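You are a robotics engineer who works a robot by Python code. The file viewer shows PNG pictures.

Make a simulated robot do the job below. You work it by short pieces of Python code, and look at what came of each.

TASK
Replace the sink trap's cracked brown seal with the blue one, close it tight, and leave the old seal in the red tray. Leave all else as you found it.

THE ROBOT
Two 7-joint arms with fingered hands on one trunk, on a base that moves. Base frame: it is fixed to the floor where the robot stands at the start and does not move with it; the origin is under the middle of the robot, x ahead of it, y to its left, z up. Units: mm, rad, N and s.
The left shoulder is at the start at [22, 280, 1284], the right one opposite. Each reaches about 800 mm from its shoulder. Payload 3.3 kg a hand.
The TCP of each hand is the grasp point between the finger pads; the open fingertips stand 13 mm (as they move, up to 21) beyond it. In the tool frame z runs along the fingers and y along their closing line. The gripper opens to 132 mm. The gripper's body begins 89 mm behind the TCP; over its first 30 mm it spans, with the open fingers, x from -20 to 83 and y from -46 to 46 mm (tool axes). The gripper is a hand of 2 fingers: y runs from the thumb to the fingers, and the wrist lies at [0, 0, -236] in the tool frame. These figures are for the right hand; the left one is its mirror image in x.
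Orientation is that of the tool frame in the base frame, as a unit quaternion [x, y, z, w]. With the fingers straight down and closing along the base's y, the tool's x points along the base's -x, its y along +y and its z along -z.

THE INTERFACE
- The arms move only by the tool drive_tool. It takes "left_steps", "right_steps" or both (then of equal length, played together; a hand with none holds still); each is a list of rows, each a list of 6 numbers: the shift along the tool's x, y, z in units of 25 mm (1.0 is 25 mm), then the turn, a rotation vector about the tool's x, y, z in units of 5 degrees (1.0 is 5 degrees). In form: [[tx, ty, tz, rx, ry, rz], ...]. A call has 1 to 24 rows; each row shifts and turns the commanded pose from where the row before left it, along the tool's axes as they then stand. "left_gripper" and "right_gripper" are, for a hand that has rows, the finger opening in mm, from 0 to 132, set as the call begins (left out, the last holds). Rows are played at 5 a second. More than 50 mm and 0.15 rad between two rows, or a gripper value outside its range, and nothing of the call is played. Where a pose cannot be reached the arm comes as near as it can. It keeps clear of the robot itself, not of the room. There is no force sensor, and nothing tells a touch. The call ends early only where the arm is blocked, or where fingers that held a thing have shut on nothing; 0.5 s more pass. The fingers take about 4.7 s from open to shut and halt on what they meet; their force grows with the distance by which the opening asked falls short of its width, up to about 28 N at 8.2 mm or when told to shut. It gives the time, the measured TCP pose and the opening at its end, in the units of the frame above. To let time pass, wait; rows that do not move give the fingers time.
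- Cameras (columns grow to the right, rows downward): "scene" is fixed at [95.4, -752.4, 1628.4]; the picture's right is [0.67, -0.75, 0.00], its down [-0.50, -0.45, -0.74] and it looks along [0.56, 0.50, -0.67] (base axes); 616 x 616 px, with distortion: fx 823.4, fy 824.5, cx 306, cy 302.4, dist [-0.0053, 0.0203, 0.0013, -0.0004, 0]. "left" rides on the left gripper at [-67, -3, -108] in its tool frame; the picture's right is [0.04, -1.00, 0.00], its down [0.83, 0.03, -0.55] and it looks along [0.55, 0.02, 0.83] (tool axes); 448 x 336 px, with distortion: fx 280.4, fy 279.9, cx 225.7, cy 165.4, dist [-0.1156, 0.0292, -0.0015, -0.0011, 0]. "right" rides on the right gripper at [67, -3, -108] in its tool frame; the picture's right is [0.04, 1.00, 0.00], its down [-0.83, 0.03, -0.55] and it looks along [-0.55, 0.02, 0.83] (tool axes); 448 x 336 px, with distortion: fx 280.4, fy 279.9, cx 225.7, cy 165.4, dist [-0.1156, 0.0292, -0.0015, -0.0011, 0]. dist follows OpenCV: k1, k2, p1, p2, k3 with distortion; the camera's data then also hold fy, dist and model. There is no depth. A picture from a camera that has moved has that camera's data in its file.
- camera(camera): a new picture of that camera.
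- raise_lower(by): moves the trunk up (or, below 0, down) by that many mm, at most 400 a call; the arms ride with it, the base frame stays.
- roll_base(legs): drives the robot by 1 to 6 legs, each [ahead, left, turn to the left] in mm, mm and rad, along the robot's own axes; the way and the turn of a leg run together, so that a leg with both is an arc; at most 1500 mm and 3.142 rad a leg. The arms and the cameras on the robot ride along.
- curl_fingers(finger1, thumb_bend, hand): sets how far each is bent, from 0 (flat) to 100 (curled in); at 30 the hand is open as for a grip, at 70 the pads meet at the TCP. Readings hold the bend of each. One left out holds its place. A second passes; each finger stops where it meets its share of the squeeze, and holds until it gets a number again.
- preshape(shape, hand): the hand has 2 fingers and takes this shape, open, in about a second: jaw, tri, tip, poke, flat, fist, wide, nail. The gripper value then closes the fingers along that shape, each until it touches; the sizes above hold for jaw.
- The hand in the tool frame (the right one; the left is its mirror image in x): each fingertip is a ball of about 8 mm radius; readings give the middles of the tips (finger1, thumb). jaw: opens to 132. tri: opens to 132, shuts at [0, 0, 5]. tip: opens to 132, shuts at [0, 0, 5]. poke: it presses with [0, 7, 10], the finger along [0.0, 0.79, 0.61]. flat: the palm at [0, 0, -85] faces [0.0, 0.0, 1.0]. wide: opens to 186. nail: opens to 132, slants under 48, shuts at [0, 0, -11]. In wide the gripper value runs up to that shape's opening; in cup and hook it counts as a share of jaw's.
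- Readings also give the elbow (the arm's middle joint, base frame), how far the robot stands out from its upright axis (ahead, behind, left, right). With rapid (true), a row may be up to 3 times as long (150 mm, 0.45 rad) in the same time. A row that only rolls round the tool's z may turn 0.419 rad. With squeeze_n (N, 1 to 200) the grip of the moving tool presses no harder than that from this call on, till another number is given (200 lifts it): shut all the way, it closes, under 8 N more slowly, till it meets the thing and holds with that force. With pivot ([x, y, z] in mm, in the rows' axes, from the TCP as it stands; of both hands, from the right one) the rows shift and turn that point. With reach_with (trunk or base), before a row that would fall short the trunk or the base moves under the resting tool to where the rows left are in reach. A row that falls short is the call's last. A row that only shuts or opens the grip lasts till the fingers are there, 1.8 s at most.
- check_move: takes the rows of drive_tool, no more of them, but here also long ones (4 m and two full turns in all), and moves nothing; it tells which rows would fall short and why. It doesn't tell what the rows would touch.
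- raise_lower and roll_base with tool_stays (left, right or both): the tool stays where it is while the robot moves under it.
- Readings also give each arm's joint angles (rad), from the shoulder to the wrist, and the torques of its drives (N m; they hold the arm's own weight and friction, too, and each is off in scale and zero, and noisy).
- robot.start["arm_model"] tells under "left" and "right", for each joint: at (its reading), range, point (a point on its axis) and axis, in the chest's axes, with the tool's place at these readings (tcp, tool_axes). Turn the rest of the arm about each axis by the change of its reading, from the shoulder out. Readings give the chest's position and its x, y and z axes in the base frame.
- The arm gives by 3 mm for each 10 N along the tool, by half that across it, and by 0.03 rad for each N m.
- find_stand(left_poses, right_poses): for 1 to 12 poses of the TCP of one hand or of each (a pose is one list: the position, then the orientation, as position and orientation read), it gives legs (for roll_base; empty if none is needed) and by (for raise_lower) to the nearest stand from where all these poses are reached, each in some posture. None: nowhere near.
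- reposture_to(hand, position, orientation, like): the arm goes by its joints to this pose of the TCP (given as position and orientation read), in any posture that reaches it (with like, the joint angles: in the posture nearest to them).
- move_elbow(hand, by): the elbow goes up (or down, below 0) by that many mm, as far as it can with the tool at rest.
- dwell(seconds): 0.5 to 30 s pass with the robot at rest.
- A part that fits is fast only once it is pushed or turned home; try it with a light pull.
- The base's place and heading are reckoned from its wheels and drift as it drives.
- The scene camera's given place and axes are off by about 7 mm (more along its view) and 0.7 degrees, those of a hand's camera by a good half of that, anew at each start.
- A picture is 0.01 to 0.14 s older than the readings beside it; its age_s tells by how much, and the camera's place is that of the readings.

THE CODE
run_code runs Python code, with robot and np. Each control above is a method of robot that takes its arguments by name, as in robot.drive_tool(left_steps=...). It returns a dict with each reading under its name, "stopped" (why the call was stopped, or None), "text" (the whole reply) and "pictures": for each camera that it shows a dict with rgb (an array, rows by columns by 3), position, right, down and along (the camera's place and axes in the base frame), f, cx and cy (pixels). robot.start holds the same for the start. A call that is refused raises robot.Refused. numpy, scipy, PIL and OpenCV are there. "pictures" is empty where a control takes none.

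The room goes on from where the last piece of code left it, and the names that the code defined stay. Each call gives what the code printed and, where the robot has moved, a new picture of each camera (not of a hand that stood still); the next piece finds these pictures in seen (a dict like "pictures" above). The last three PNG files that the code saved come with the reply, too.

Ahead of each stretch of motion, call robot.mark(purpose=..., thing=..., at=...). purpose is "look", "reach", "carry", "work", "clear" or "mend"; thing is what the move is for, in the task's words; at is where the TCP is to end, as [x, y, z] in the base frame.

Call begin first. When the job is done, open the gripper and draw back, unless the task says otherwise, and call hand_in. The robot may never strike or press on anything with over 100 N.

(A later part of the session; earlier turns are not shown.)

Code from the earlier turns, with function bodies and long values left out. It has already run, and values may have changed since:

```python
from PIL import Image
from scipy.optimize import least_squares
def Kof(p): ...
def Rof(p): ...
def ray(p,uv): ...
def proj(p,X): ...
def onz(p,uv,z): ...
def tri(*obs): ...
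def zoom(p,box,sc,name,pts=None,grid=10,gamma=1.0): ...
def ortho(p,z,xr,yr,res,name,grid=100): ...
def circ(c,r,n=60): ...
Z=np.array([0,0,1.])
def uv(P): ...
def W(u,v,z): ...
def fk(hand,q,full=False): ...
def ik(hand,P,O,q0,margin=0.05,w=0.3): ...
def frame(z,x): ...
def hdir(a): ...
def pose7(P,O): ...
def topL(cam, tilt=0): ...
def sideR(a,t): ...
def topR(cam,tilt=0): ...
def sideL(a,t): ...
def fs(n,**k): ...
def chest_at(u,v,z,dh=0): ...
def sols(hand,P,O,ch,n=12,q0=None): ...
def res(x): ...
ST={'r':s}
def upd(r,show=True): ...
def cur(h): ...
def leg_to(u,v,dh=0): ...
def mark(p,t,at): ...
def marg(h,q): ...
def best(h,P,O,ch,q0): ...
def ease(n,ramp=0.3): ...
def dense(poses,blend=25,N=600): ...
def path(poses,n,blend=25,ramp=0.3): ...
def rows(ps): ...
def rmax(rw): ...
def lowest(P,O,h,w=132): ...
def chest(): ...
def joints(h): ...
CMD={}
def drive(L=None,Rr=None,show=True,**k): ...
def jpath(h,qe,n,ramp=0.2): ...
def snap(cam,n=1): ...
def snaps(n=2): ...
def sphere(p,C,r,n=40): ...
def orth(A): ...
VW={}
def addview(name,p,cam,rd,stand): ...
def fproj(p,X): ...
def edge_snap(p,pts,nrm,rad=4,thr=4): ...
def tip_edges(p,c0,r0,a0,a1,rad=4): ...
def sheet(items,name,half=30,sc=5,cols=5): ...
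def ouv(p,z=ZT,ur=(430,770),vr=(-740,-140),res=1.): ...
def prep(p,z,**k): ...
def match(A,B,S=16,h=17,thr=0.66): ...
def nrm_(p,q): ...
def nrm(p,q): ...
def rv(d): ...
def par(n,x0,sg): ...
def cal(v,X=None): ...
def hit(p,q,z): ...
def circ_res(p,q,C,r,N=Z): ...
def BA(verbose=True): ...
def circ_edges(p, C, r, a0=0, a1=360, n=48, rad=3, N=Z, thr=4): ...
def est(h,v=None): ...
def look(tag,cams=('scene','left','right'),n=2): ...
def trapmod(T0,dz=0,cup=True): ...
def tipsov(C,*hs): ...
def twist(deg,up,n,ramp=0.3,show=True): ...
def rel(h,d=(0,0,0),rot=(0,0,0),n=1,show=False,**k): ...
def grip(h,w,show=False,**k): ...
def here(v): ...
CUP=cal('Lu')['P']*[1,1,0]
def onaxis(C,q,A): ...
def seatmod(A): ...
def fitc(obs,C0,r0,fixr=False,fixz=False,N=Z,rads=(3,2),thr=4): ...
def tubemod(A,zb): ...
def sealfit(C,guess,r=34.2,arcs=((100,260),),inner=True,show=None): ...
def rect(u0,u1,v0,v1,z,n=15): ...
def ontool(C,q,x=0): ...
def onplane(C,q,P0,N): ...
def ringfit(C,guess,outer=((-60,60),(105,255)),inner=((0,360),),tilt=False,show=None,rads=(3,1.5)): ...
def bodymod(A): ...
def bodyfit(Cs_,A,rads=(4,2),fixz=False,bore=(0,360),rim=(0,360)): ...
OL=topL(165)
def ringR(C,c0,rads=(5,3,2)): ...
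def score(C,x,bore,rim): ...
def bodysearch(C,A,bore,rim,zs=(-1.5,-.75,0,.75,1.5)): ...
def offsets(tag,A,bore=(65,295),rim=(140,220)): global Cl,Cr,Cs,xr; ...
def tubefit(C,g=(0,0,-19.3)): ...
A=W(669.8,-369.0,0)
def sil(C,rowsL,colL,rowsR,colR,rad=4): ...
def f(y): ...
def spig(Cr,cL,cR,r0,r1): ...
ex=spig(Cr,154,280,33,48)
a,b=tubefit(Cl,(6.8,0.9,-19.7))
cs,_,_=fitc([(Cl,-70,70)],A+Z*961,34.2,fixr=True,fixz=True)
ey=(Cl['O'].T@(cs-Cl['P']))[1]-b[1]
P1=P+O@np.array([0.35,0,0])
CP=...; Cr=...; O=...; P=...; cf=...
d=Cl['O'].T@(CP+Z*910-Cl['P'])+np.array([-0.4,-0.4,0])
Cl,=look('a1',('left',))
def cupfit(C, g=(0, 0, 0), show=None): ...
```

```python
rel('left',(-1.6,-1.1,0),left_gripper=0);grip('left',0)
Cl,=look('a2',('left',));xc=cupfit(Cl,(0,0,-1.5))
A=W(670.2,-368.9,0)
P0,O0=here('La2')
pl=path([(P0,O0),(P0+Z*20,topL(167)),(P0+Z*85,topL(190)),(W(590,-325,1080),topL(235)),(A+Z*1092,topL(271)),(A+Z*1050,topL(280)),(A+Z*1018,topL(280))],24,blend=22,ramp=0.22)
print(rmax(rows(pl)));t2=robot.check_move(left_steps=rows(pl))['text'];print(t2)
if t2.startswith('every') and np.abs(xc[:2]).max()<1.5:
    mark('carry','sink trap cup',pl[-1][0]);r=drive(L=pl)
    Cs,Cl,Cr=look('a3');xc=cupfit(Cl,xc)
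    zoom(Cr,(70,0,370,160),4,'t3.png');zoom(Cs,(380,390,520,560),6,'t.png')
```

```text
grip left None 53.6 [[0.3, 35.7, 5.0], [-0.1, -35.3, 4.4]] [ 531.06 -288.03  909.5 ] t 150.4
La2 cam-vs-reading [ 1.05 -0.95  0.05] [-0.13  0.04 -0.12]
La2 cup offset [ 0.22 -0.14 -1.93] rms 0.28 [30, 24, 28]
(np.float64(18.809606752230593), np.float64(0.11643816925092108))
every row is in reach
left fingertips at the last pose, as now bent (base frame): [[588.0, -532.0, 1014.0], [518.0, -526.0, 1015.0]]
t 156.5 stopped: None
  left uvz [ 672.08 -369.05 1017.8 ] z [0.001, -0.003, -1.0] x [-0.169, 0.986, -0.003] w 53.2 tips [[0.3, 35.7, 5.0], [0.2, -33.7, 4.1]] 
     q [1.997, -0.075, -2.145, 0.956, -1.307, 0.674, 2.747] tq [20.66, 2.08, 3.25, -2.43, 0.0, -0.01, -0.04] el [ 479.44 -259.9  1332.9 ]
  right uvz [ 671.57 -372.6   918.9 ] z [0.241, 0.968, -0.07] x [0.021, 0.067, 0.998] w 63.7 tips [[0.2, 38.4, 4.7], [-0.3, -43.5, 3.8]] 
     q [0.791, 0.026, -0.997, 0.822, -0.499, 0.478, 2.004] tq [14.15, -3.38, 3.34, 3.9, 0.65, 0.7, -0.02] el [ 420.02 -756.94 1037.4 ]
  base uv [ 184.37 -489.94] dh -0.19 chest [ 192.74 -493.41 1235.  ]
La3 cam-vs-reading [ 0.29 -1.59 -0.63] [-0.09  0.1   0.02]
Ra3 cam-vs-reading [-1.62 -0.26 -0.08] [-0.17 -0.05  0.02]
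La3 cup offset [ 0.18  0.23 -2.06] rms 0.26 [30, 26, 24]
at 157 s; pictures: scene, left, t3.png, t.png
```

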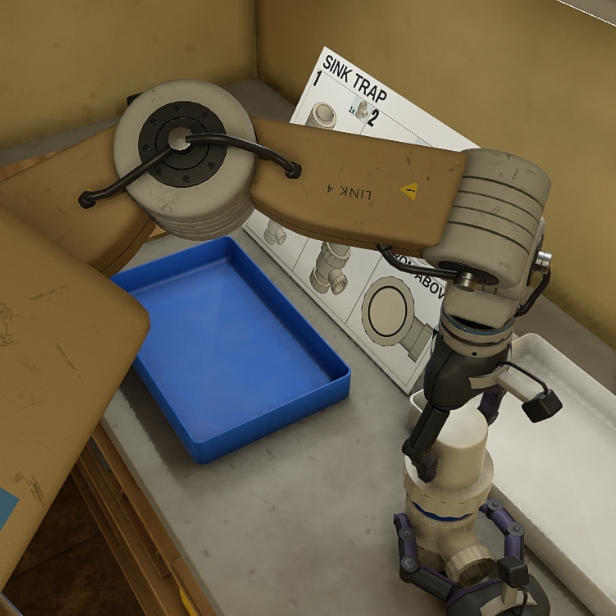

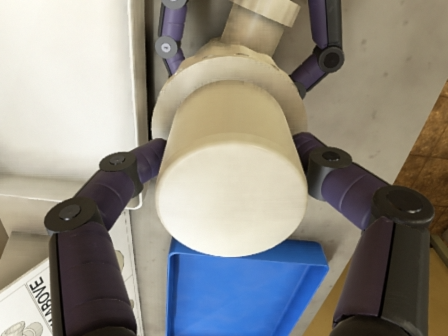

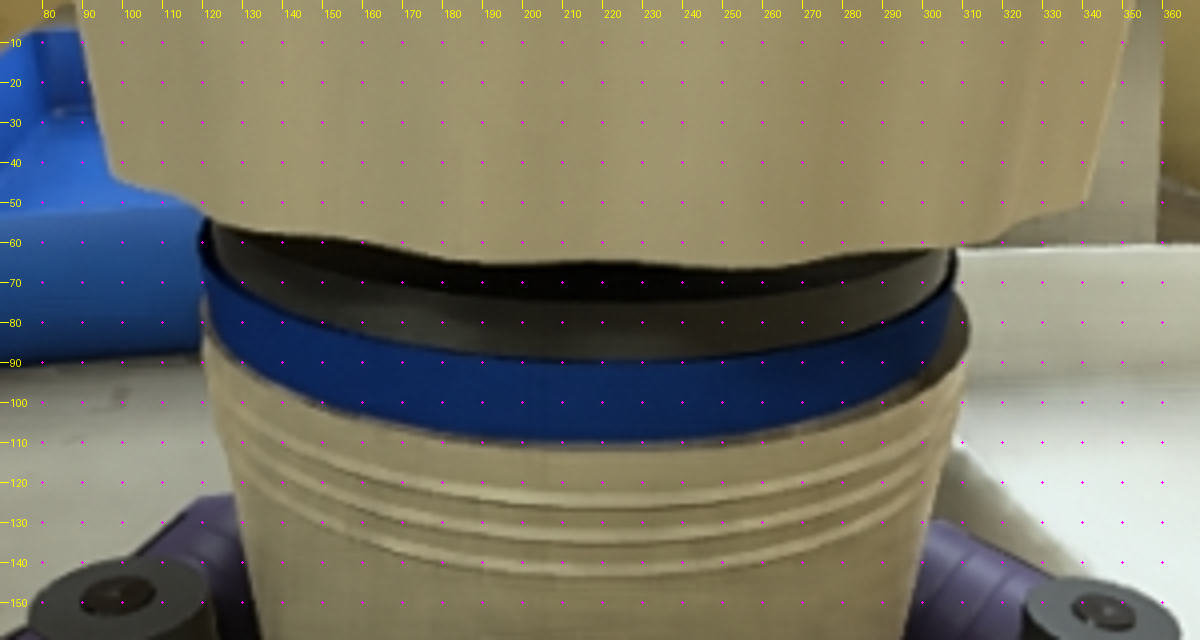

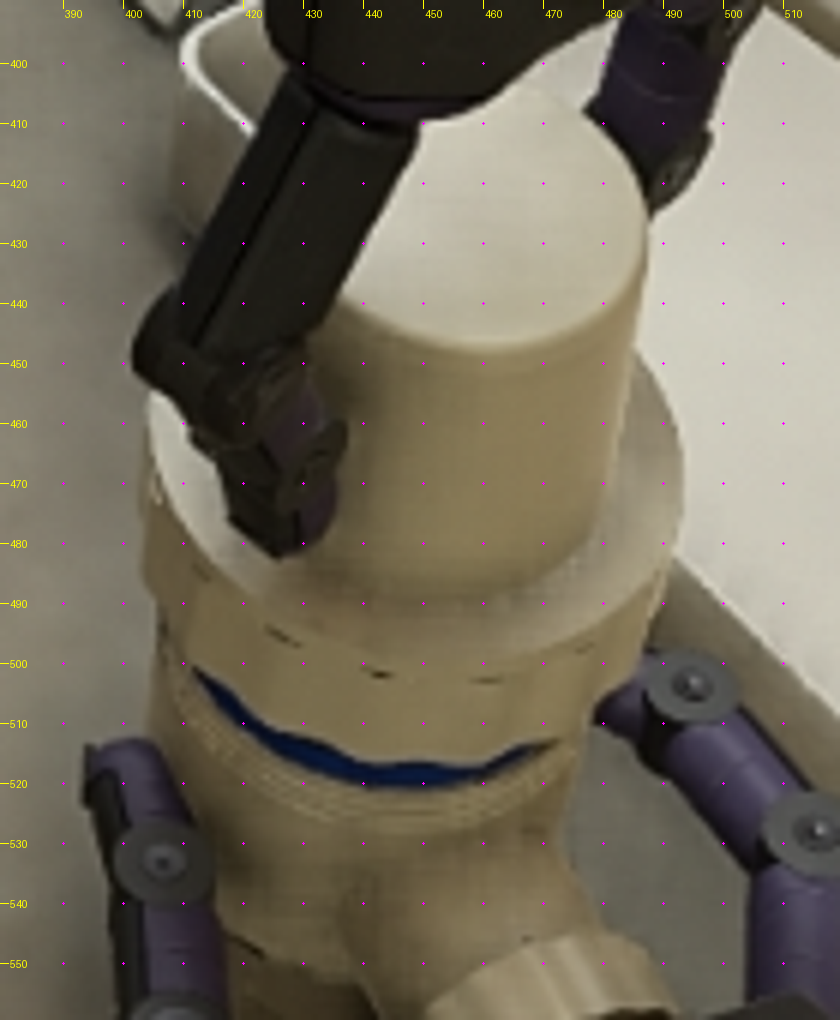

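```python
nt=Cl['P']+Cl['O']@(xc+[0,0,22.5]);print('by left pose',uv(nt))
ns,_,e_=fitc([(Cs,-40,100)],nt,41.7,fixr=True,fixz=True)
bs,_,_=fitc([(cal('SS'),0,360)],A+Z*958.6,23.5,fixz=True,rads=(2,1.5))
n0,_,_=fitc([(cal('Sr'),-40,100)],A+Z*977,41.7,fixr=True,fixz=True);b0,_,_=fitc([(cal('Sz'),0,360)],A+Z*958.6,23.5,fixz=True,rads=(2,1.5))
bR=bodyfit([Cr],A,bore=(0,0.01),rim=(-85,85),rads=(2,1.5))
for k in('RS','RV','RW','RX'): bodyfit([cal(k)],A,bore=(75,285) if k=='RS' else (75,130),rim=(-75,75),rads=(2,1.5))
def lat(Cr,bR,rl,cl,rr_,cr):
    eL,eR=sil(Cr,np.linspace(*rl,12),np.linspace(*cl,12),np.linspace(*rr_,12),np.linspace(*cr,12),5)
    D=nrm(Cr,np.vstack([eL,eR]))@Rof(Cr);n=np.cross(D,Z);dd=(n@(bR-Cr['position']))/np.linalg.norm(n,axis=1);print('edges',dd[:len(eL)],dd[len(eL):])
lat(Cr,bR,(3,38),(89.5,96.5),(3,45),(352,342))
```

```text
by left pose [ 671.49 -368.86  997.67]
fit [ 673.65 -369.63  997.67] r 41.7 rms 0.87 [37]
fit [ 669.1  -369.78  958.6 ] r 24.17 rms 0.33 [52]
fit [ 670.1  -370.57  977.  ] r 41.7 rms 0.25 [51]
fit [ 670.06 -369.02  958.6 ] r 24.32 rms 0.31 [54]
Traceback (most recent call last):
  File "code58", line 11, in <lambda>
    rr=least_squares(lambda y:np.concatenate([np.r_[circ_res(C,a,y+Z*959,23.5),circ_res(C,b,y+Z*955,35.7)] for C,a,b in es]+[[fixz*100*(y[2]-A[2])]]),x,loss='cauchy',f_scale=.4);x=rr.x
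                                                    ~~~~~~~~^^^^^^^^^^^^^^^^^^
  File "code25", line 56, in circ_res
    d=nrm(p,q)@Rof(p);Xh=p['position']+d*(((C-p['position'])@N)/(d@N))[:,None];e=Xh-C;e/=np.linalg.norm(e,axis=1,keepdims=True)
      ~~~^^^^^
  File "code25", line 34, in nrm
    if k not in _NC:_NC[k]=nrm_(p,q)
                           ~~~~^^^^^
  File "code25", line 30, in nrm_
    n=cv2.undistortPointsIter(np.array(q,float).reshape(-1,1,2),Kof(p),np.array(p['dist'],float),None,None,(3,50,1e-9))[:,0];d=np.c_[n,np.ones(len(n))];return d/np.linalg.norm(d,axis=1,keepdims=True)
      ~~~~~~~~~~~~~~~~~~~~~~~^^^^^^^^^^^^^^^^^^^^^^^^^^^^^^^^^^^^^^^^^^^^^^^^^^^^^^^^^^^^^^^^^^^^^^^^^^^^^^^^^^^^^^^^^^
cv2.error: OpenCV(4.12.0) /io/opencv/modules/calib3d/src/undistort.dispatch.cpp:347: error: (-215:Assertion failed) CV_IS_MAT(_src) && CV_IS_MAT(_dst) && (_src->rows == 1 || _src->cols == 1) && (_dst->rows == 1 || _dst->cols == 1) && _src->cols + _src->rows - 1 == _dst->rows + _dst->cols - 1 && (CV_MAT_TYPE(_src->type) == CV_32FC2 || CV_MAT_TYPE(_src->type) == CV_64FC2) && (CV_MAT_TYPE(_dst->type) == CV_32FC2 || CV_MAT_TYPE(_dst->type) == CV_64FC2) in function 'cvUndistortPointsInternal'
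at 157 s; pictures: none, as the robot has not moved
```

```python
bR,_,_=fitc([(Cr,-85,85)],A+Z*954.5,35.7,fixr=True,rads=(2,1.5))
fl,_,_=fitc([(cal('RZ'),-125,125)],A+Z*964.2,33.2,fixr=True)
def lat(Cr,bR,rl,cl,rr_,cr):
    eL,eR=sil(Cr,np.linspace(*rl,12),np.linspace(*cl,12),np.linspace(*rr_,12),np.linspace(*cr,12),5)
    D=nrm(Cr,np.vstack([eL,eR]))@Rof(Cr);n=np.cross(D,Z);dd=(n@(bR-Cr['position']))/np.linalg.norm(n,axis=1);print('edges',dd[:len(eL)],dd[len(eL):])
lat(Cr,bR,(3,38),(89.5,96.5),(3,45),(352,342))
ns,_,e_=fitc([(Cs,0,130),(Cs,255,285)],nt,41.7,fixr=True,fixz=True,rads=(2,1.5),thr=2)
ss,_,e2=fitc([(cal('SS'),80,280)],A+Z*960.4,34.2,fixr=True,fixz=True,rads=(2,1.5))
zoom(Cs,(390,400,510,540),8,'t.png',proj(Cs,np.vstack([circ(ns,41.7),circ(ss-6*Z,34.2)])))
```

```text
fit [ 669.99 -369.26  954.51] r 35.7 rms 0.46 [47]
fit [ 669.94 -369.16  964.12] r 33.2 rms 0.11 [60]
edges [40.7  40.69 40.75 40.69 40.72 40.77 40.69 40.71 40.76 40.69 40.61 40.63] [-42.92 -42.92 -42.94 -42.94 -43.04 -42.47 -42.49 -42.51 -42.44 -42.54 -43.02 -43.01]
fit [ 671.07 -368.46  997.67] r 41.7 rms 0.4 [33, 43]
fit [ 667.75 -370.15  960.4 ] r 34.2 rms 0.08 [60]
at 157 s; pictures: t.png
```

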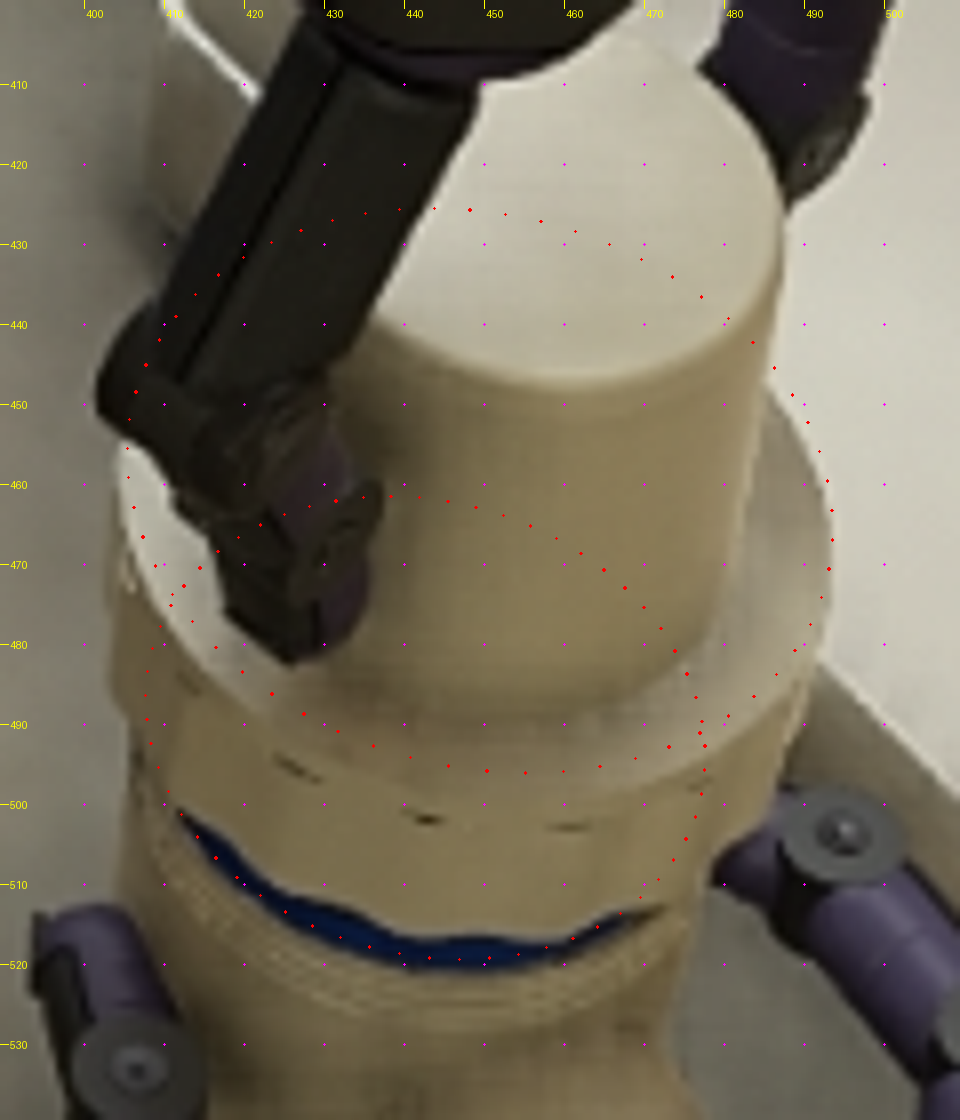

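```python
P,O=CMD['left'];P1=P+W(-1.25,-0.1,0)
mark('carry','sink trap cup',A+Z*1000)
r=drive(L=path([(P,O),(P1-Z*3,O),(P1-Z*12,O)],4,blend=1.5),show=False);print(ST['r']['left_joint torques'],uv(cur('left')[0]))
Cs,Cl,Cr=look('a4');xc=cupfit(Cl,xc)
bR,_,_=fitc([(Cr,-60,60)],A+Z*954.5,35.7,fixr=True,fixz=True,rads=(2,1.5));bR=W(669.99,-369.26,954.5)
lat(Cr,bR,(15,70),(89.5,100),(20,78),(345,332))
zoom(Cr,(70,0,370,160),4,'t3.png',proj(Cr,np.vstack([circ(bR*[1,1,0]+Z*958,42.5),circ(bR,35.7)])))
```

```text
[20.6, 2.2, 3.52, -1.99, 0.15, -0.06, -0.04] [ 670.31 -369.41 1006.9 ]
La4 cam-vs-reading [ 0.73 -0.34 -0.23] [ 0.04  0.02 -0.09]
Ra4 cam-vs-reading [-1.75 -0.29 -0.22] [-0.17 -0.06  0.02]
La4 cup offset [ 0.16  0.21 -2.08] rms 0.29 [30, 27, 22]
fit [ 670.31 -369.76  954.5 ] r 35.7 rms 0.27 [10]
edges [41.84 41.82 41.86 41.82 41.87 41.81 41.83 41.79 41.79 41.82 41.81 41.84] [-41.84 -41.88 -41.96 -41.34 -41.87 -41.91 -41.9  -41.85 -41.55 -41.54 -41.46 -41.41]
at 158 s; pictures: scene, left, t3.png
```

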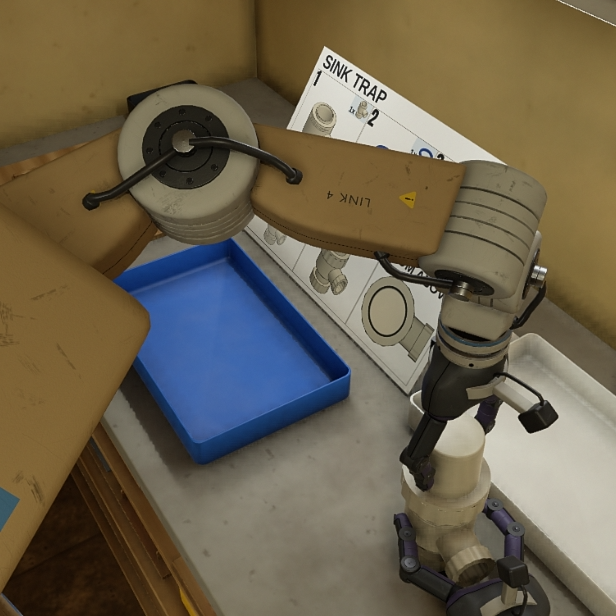

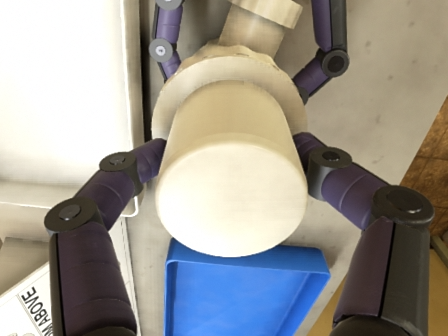

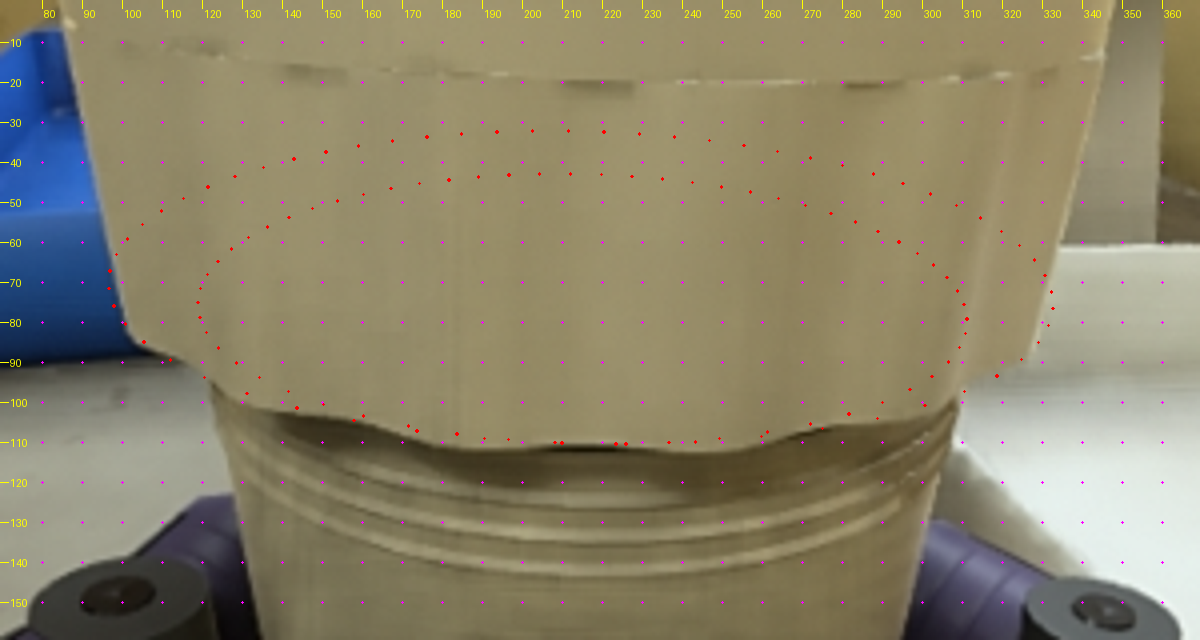

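```python
P,O=CMD['left']
r=drive(L=path([(P,O),(P-Z*8.5,O)],4),show=False);print(ST['r']['left_joint torques'],uv(cur('left')[0]),ST['r']['right_joint torques'])
Cs,Cl,Cr=look('a5');xc=cupfit(Cl,xc)
def strip(keys,name='t3.png',cols=3):
    ims=[VW['R'+k]['rgb'][0:230,85:365].copy() for k in keys]
    for im in ims: im[20::20,::6]=(255,0,255)
    while len(ims)%cols: ims.append(np.zeros_like(ims[0]))
    a=np.vstack([np.hstack(ims[i:i+cols]) for i in range(0,len(ims),cols)]);Image.fromarray(a).resize((a.shape[1]*2,a.shape[0]*2),Image.BICUBIC).save(name)
strip(['r','a4','a5'])
```

```text
[16.99, 1.0, 2.61, -1.61, 0.12, 0.05, -0.08] [ 670.28 -370.46 1001.  ] [14.68, -3.16, 3.37, 4.04, 0.73, 0.82, -0.01]
La5 cam-vs-reading [ 0.23 -0.61  0.47] [ 0.07  0.1  -0.09]
Ra5 cam-vs-reading [-1.63 -0.3  -0.14] [ 0.09 -0.13  0.03]
La5 cup offset [ 0.11  0.37 -2.31] rms 0.29 [30, 27, 23]
at 159 s; pictures: scene, left, t3.png
```

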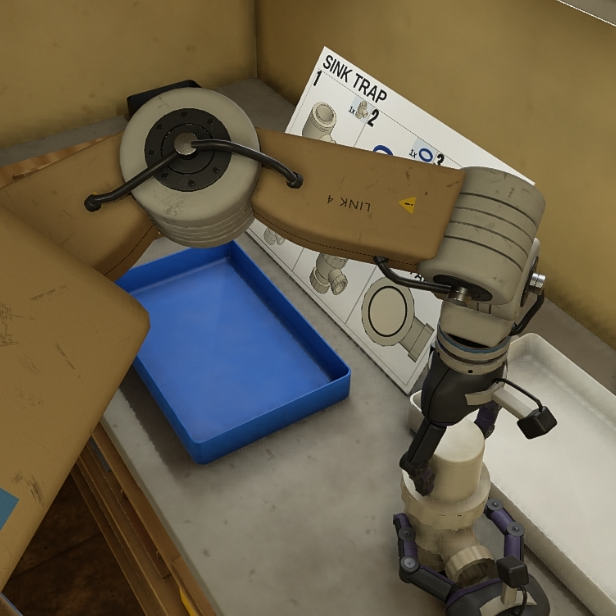

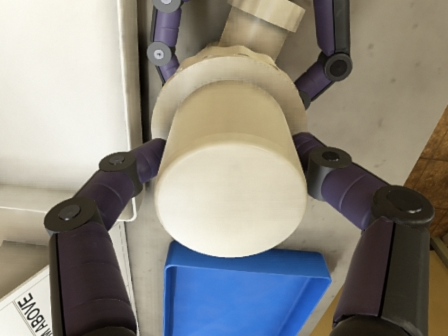

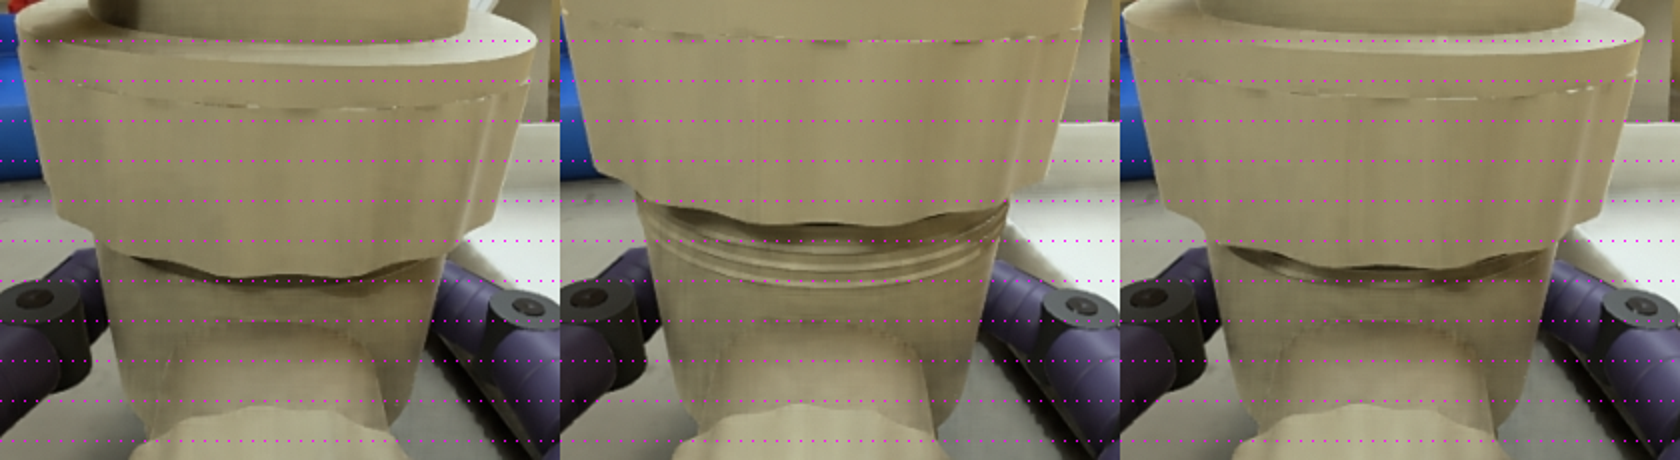

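```python
mark('work','sink trap cup',A+Z*997)
r=twist(-120,-0.8,10)
look('a6',('right',),1)
if abs(r['left_joint torques'][6]+0.05)<0.2 and not r['stopped']:
    r=twist(-215,-1.2,14)
Cs,Cl,Cr=look('a7');xc=cupfit(Cl,xc)
strip(['a5','a6','a7'])
```

```text
t 161.0 None L [ 669.25 -368.55  999.5 ] cam 160.1 z [0.0, 0.004, -1.0] w 53.2 [[0.3, 35.7, 5.0], [0.2, -33.7, 4.1]] q7 0.815 
  tq [16.2, 1.4, 2.59, -1.44, -0.04, 0.23, -0.09] | R [ 671.15 -372.6   918.9 ] 64.0 [15.1, -2.59, 3.91, 3.54, 1.14, 0.55, 0.0]
Ra6 cam-vs-reading [0.12 0.87 0.32] [ 0.03  0.01 -0.04]
t 164.1 None L [ 669.01 -369.96  997.2 ] cam -55.0 z [0.003, 0.001, -1.0] w 53.2 [[0.3, 35.7, 5.0], [0.2, -33.7, 4.1]] q7 -2.78 
  tq [17.63, 2.14, 2.21, -1.23, -0.19, 0.4, -0.1] | R [ 670.36 -371.57  918.3 ] 64.0 [14.77, -1.2, 4.54, 3.86, 1.49, 0.45, 0.01]
La7 cam-vs-reading [ 0.15 -0.58 -1.48] [-0.09 -0.    0.05]
Ra7 cam-vs-reading [ 0.82  1.5  -0.14] [-0.16 -0.01  0.03]
La7 cup offset [-0.14  0.57 -2.46] rms 0.29 [30, 30, 27]
at 164 s; pictures: scene, left, t3.png
```

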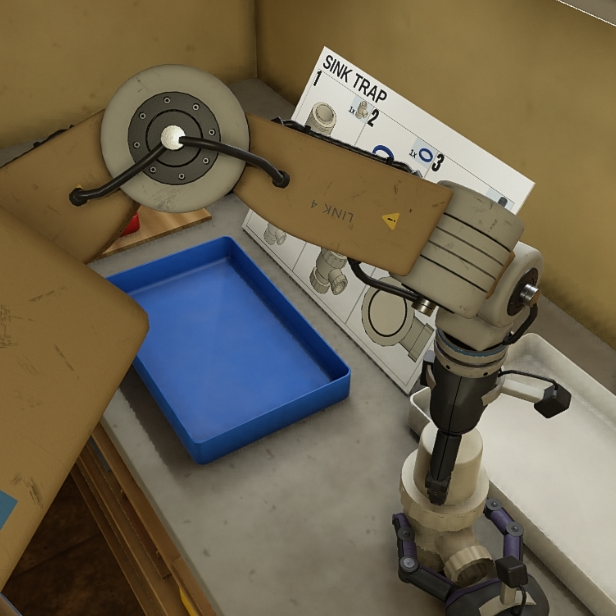

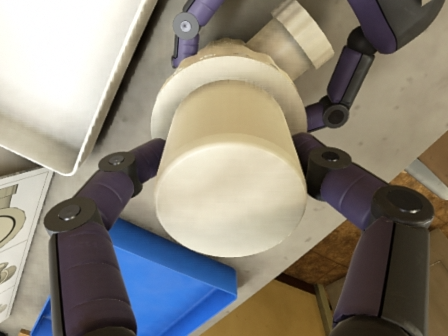

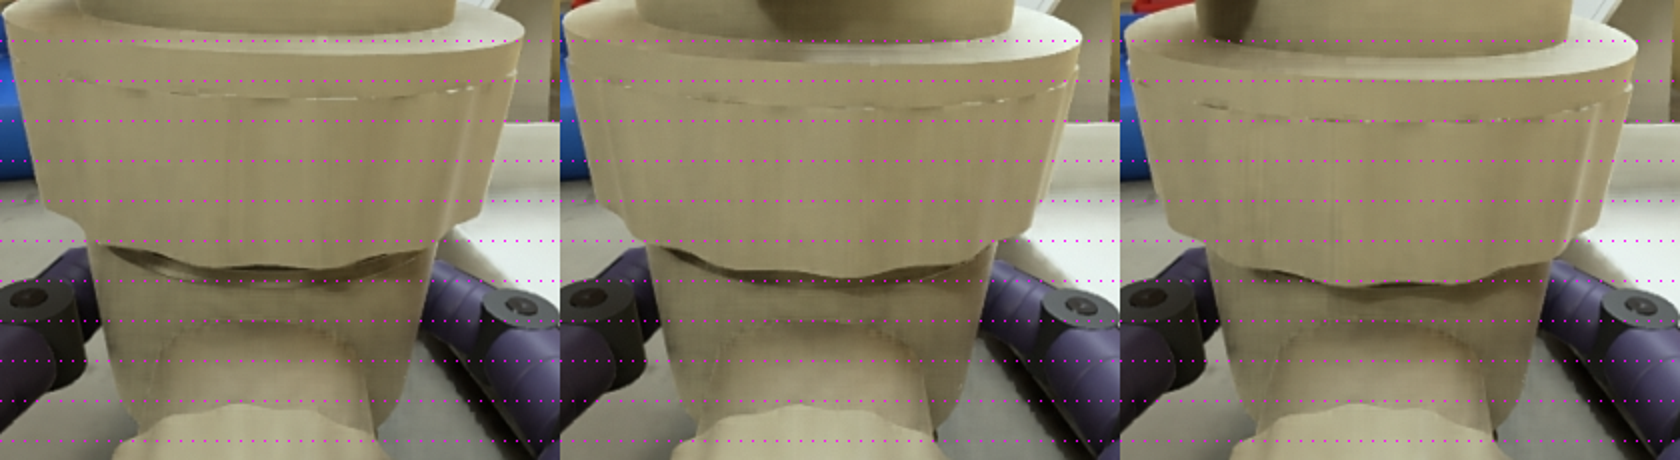

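```python
def regrip(tag,up,deg=335,n=18):
    mark('reach','sink trap cup',CMD['left'][0]+Z*up)
    grip('left',73);twist(deg,up,n,ramp=0.2)
    Cl,=look(tag,('left',));x=cupfit(Cl,(0,0,-1.5),show='t2.png')
    if np.abs(x[:2]).max()>3.0: return False
    rel('left',(0.8*(x[0]+0.2),0.8*x[1],0),left_gripper=0);grip('left',0);return True
if regrip('b1',1.8):
    mark('work','sink trap cup',A+Z*994.5)
    r=twist(-335,-3.0,20,ramp=0.2)
    Cs,Cl,Cr=look('b2');xc=cupfit(Cl,xc)
    strip(['a7','b2','g'])
```

```text
grip left None 73.0 [[0.3, 45.0, 5.1], [0.5, -44.4, 4.5]] [ 667.72 -369.79  996.7 ] t 166.0
t 170.2 None L [ 670.92 -369.35  998.3 ] cam -80.0 z [-0.0, -0.004, -1.0] w 73.0 [[0.3, 45.0, 5.1], [0.5, -44.4, 4.5]] q7 2.744 
  tq [20.63, 1.86, 3.28, -1.81, 0.16, 0.01, -0.09] | R [ 671.59 -372.69  918.5 ] 63.5 [14.12, -3.18, 3.39, 3.84, 0.66, 0.75, -0.03]
Lb1 cam-vs-reading [-0.89 -1.43 -0.54] [ 0.02  0.03 -0.05]
Lb1 cup offset [ 0.05 -0.15 -2.18] rms 0.33 [30, 30, 27]
grip left None 53.0 [[-0.4, 35.3, 4.9], [-0.2, -34.4, 3.9]] [ 670.7  -369.31  998.  ] t 172.0
t 176.3 None L [ 668.51 -369.27  995.4 ] cam -55.1 z [0.002, 0.006, -1.0] w 53.0 [[-0.4, 35.3, 4.9], [-0.2, -34.4, 3.9]] q7 -2.798 
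  tq [19.77, 1.47, 2.76, -2.88, 0.37, 0.09, -0.1] | R [ 670.65 -371.49  918.6 ] 63.5 [12.63, -1.71, 2.87, 3.51, 0.46, 0.05, -0.11]
Lb2 cam-vs-reading [-0.15 -0.14 -0.09] [ 0.03  0.04 -0.11]
Rb2 cam-vs-reading [-0.55 -0.66 -0.67] [-0.   -0.02  0.04]
Lb2 cup offset [-0.22  0.39 -2.97] rms 0.38 [30, 29, 28]
at 176 s; pictures: scene, left, t2.png, t3.png
```

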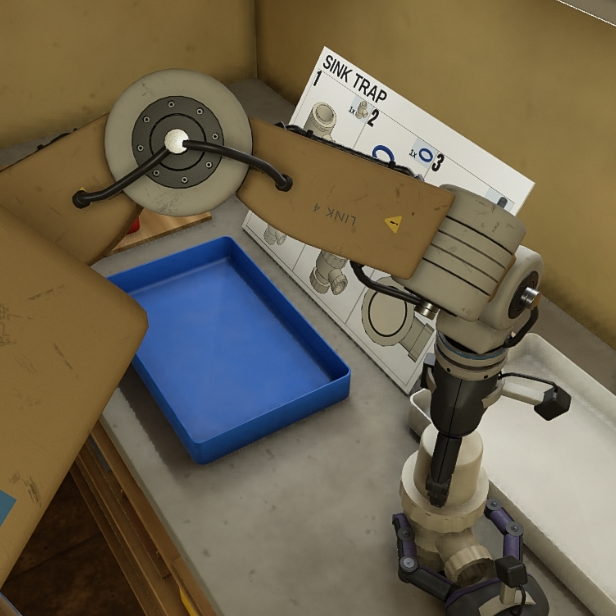

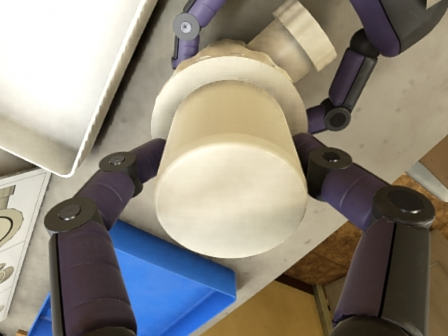

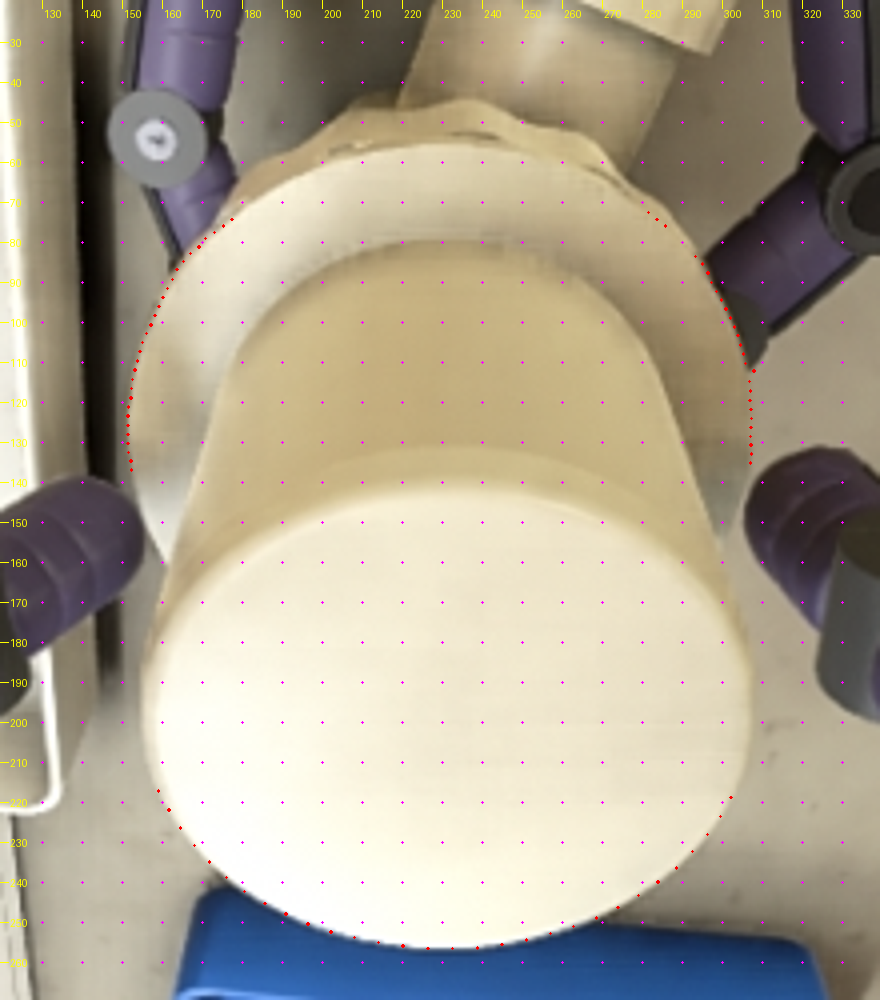

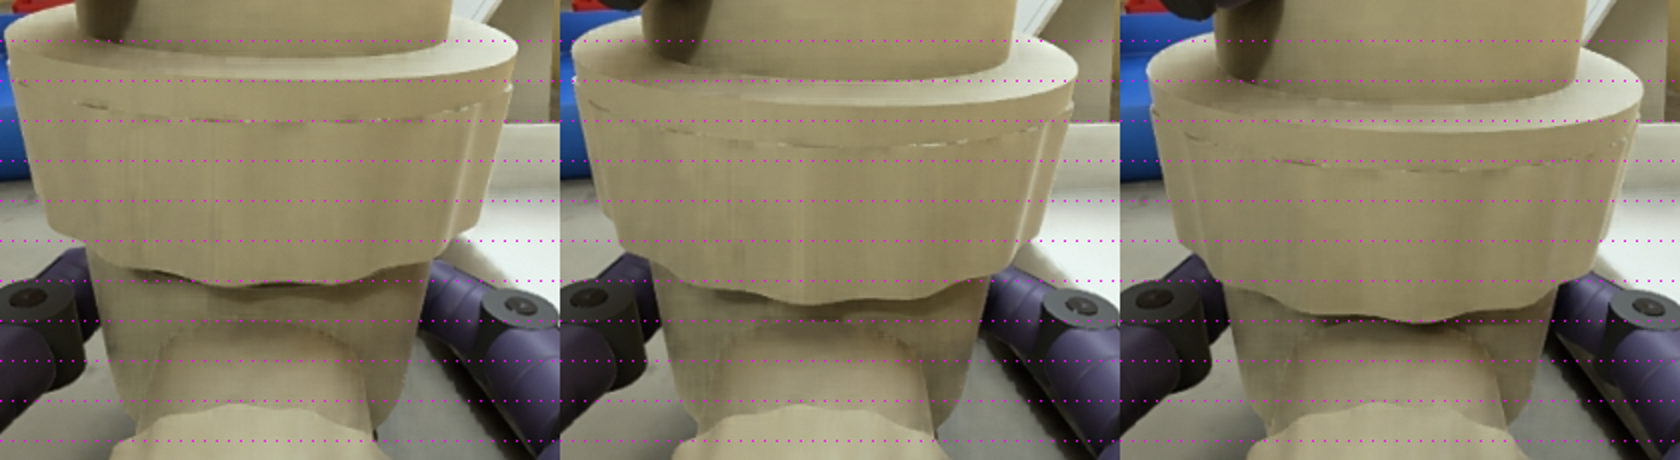

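```python
if regrip('b3',0.3):
    mark('work','sink trap cup',A+Z*992)
    r=twist(-285,-2.9,17,ramp=0.2)
    look('b4',('right',),1)
    if abs(r['left_joint torques'][6]+0.06)<0.15 and not r['stopped']:
        r=twist(-50,-0.4,6)
    Cs,Cl,Cr=look('b5');xc=cupfit(Cl,xc)
    strip(['b4','b5','g'])
```

```text
grip left None 72.8 [[-0.8, 45.4, 5.0], [-0.7, -45.2, 3.8]] [ 668.44 -368.98  995.3 ] t 177.3
t 181.3 None L [ 668.63 -370.48  995.7 ] cam -80.2 z [-0.003, 0.007, -1.0] w 72.0 [[-0.8, 45.4, 5.0], [-0.7, -45.2, 3.8]] q7 2.73 
  tq [19.94, 2.07, 3.41, -1.93, 0.07, -0.07, -0.08] | R [ 670.9  -371.64  918.5 ] 63.5 [13.16, -1.97, 2.61, 2.85, 0.45, 0.03, -0.09]
Lb3 cam-vs-reading [-0.07  0.38  0.29] [-0.01  0.12 -0.18]
Lb3 cup offset [ 0.33  0.32 -2.7 ] rms 0.35 [30, 29, 30]
grip left None 52.8 [[0.7, 34.7, 4.9], [0.1, -33.9, 3.2]] [ 669.03 -370.06  995.7 ] t 183.2
t 187.0 None L [ 670.29 -368.17  992.4 ] cam -5.1 z [0.002, -0.004, -1.0] w 52.8 [[0.7, 34.7, 4.9], [0.1, -33.9, 3.2]] q7 -2.049 
  tq [19.25, 2.44, 2.22, -2.24, -0.49, 0.14, -0.05] | R [ 670.9  -371.64  918.8 ] 63.5 [14.02, -1.24, 3.79, 3.01, 1.05, 0.2, -0.04]
Rb4 cam-vs-reading [-0.46 -0.57 -0.72] [-0.11 -0.04 -0.01]
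t 188.7 None L [ 668.92 -368.85  992.2 ] cam -55.4 z [-0.003, -0.003, -1.0] w 52.8 [[0.7, 34.7, 4.9], [0.1, -33.9, 3.2]] q7 -2.779 
  tq [19.36, 1.66, 1.81, -2.38, -0.48, 0.22, -0.1] | R [ 670.99 -371.61  918.9 ] 63.5 [13.61, -0.41, 4.01, 3.32, 1.09, 0.16, -0.02]
Lb5 cam-vs-reading [-0.85 -1.26  0.64] [-0.04  0.02 -0.06]
Rb5 cam-vs-reading [-0.39  0.72 -0.34] [ 0.04  0.15 -0.01]
Lb5 cup offset [ 0.01  0.4  -3.2 ] rms 0.35 [29, 30, 28]
at 189 s; pictures: scene, t2.png, t3.png
```

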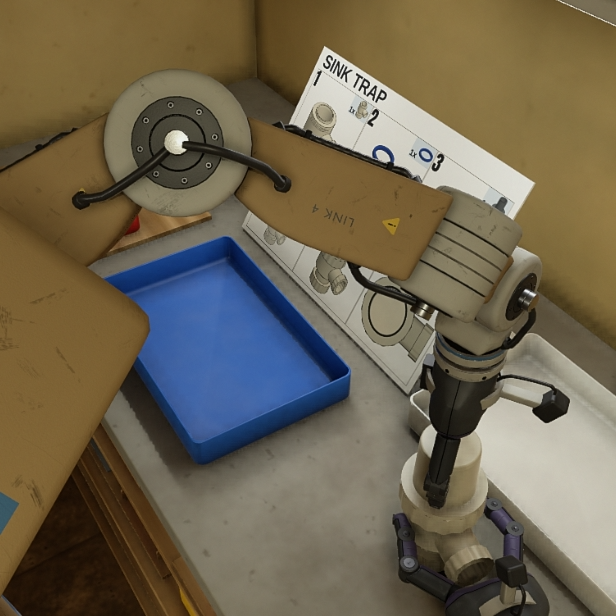

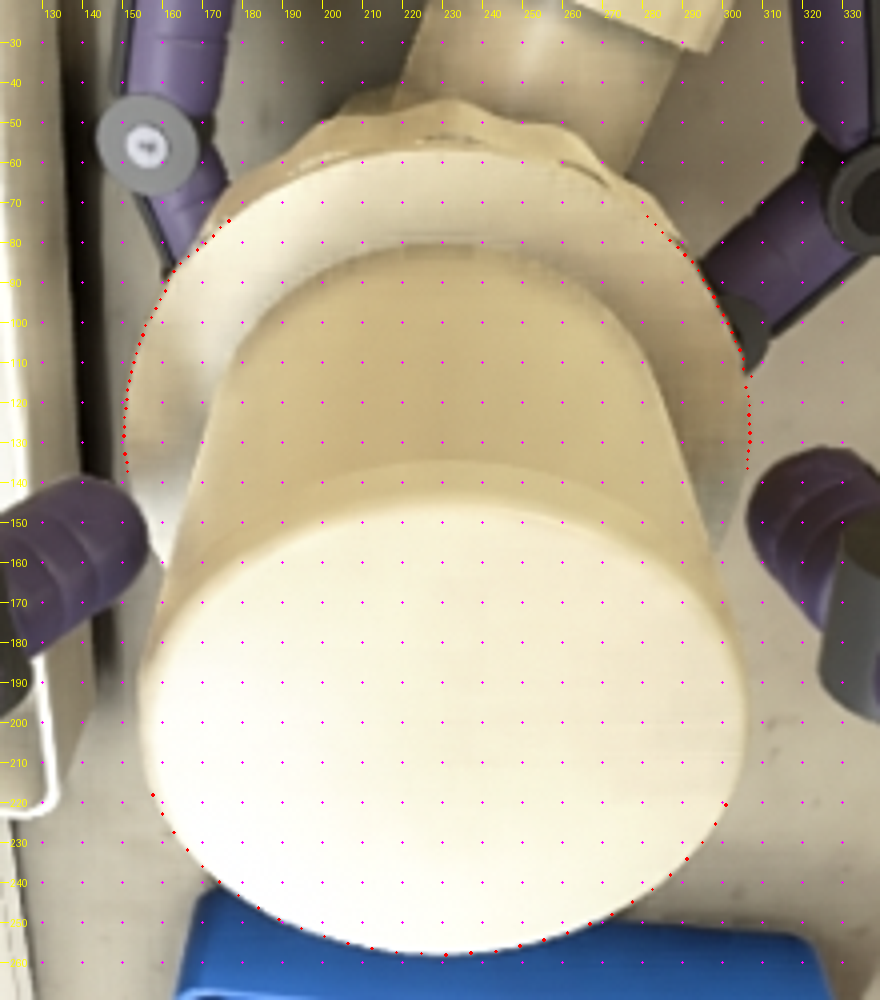

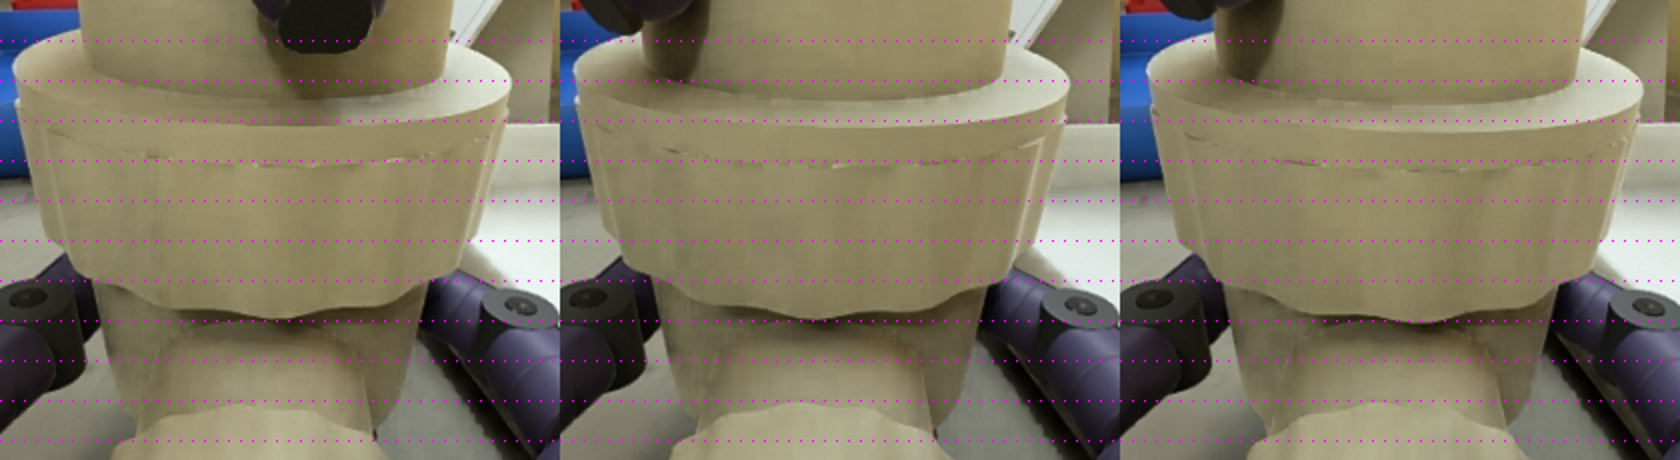

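```python
if regrip('b6',0.3,deg=160,n=9):
    mark('work','sink trap cup',A+Z*991.5)
    tot=55;r=twist(-55,-0.6,5);look('c0',('right','left'),1);keys=['c0']
    while r['left_joint torques'][6]>-0.42 and tot<125 and not r['stopped']:
        r=twist(-10,-0.08,2);tot+=10;keys.append('c%d'%len(keys));look(keys[-1],('right','left'),1)
    print(tot);strip(keys[-5:]+['g'])
```

```text
grip left None 72.3 [[0.4, 44.9, 4.7], [0.2, -44.6, 4.1]] [ 668.22 -368.93  991.2 ] t 189.7
t 191.9 None L [ 670.49 -368.12  991.7 ] cam 105.0 z [0.001, -0.003, -1.0] w 72.3 [[0.4, 44.9, 4.7], [0.2, -44.6, 4.1]] q7 -0.274 
  tq [19.86, 1.8, 3.58, -1.91, 0.06, -0.04, -0.08] | R [ 672.75 -372.39  918.7 ] 63.5 [14.19, -2.81, 3.36, 4.16, 0.64, 0.56, -0.09]
Lb6 cam-vs-reading [ 0.5   0.54 -0.26] [-0.04 -0.11  0.05]
Lb6 cup offset [ 0.26  0.04 -3.13] rms 0.43 [30, 30, 26]
grip left None 53.2 [[0.3, 34.3, 5.2], [0.2, -34.5, 4.3]] [ 668.94 -370.09  990.6 ] t 193.7
t 195.7 None L [ 668.77 -370.23  990.5 ] cam 49.9 z [-0.002, 0.003, -1.0] w 53.2 [[0.3, 34.3, 5.2], [0.2, -34.5, 4.3]] q7 -1.086 
  tq [21.32, 2.1, 3.63, -1.99, -0.26, 0.27, -0.06] | R [ 672.44 -372.37  918.9 ] 63.5 [13.31, -1.43, 3.34, 3.6, 0.96, 0.21, -0.01]
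Rc0 cam-vs-reading [-0.85 -1.51 -2.28] [-0.03 -0.03 -0.05]
Lc0 cam-vs-reading [ 0.6   0.38 -1.32] [ 0.   -0.01 -0.13]
t 196.6 None L [ 669.77 -368.93  991.2 ] cam 40.1 z [0.0, 0.0, -1.0] w 53.2 [[0.3, 34.3, 5.2], [0.2, -34.5, 4.3]] q7 -1.253 
  tq [20.28, 1.63, 3.31, -2.32, -0.35, 0.29, -0.29] | R [ 672.97 -372.02  918.9 ] 63.5 [13.18, -1.12, 3.72, 3.25, 0.99, 0.02, -0.02]
Rc1 cam-vs-reading [ 0.44 -0.34 -0.25] [ 0.23  0.04 -0.1 ]
Lc1 cam-vs-reading [ 0.06  1.78 -0.14] [0.01 0.03 0.03]
t 197.5 None L [ 669.41 -369.13  991.1 ] cam 29.8 z [-0.001, -0.003, -1.0] w 53.2 [[0.3, 34.3, 5.2], [0.2, -34.5, 4.3]] q7 -1.445 
  tq [20.63, 1.73, 3.03, -2.39, -0.26, 0.26, -0.11] | R [ 672.68 -372.1   918.9 ] 63.5 [13.93, -1.48, 3.16, 2.59, 0.8, 0.15, 0.06]
Rc2 cam-vs-reading [ 0.3  -0.25 -0.61] [-0.05  0.15  0.05]
Lc2 cam-vs-reading [0.2  0.6  0.39] [-0.08 -0.03 -0.1 ]
t 198.3 None L [ 669.61 -369.49  991.2 ] cam 20.8 z [0.002, -0.006, -1.0] w 53.2 [[0.3, 34.3, 5.2], [0.2, -34.5, 4.3]] q7 -1.604 
  tq [21.21, 1.05, 2.72, -2.15, -0.27, 0.09, -0.55] | R [ 673.91 -372.08  920.6 ] 63.5 [13.16, -0.43, 3.5, 3.21, 0.75, 0.09, -0.05]
Rc3 cam-vs-reading [-2.02 -0.62 -0.4 ] [ 0.01  0.06 -0.07]
Lc3 cam-vs-reading [ 1.9  -0.    0.14] [-0.21  0.13 -0.04]
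85
at 198 s; pictures: scene, left, t2.png, t3.png
```

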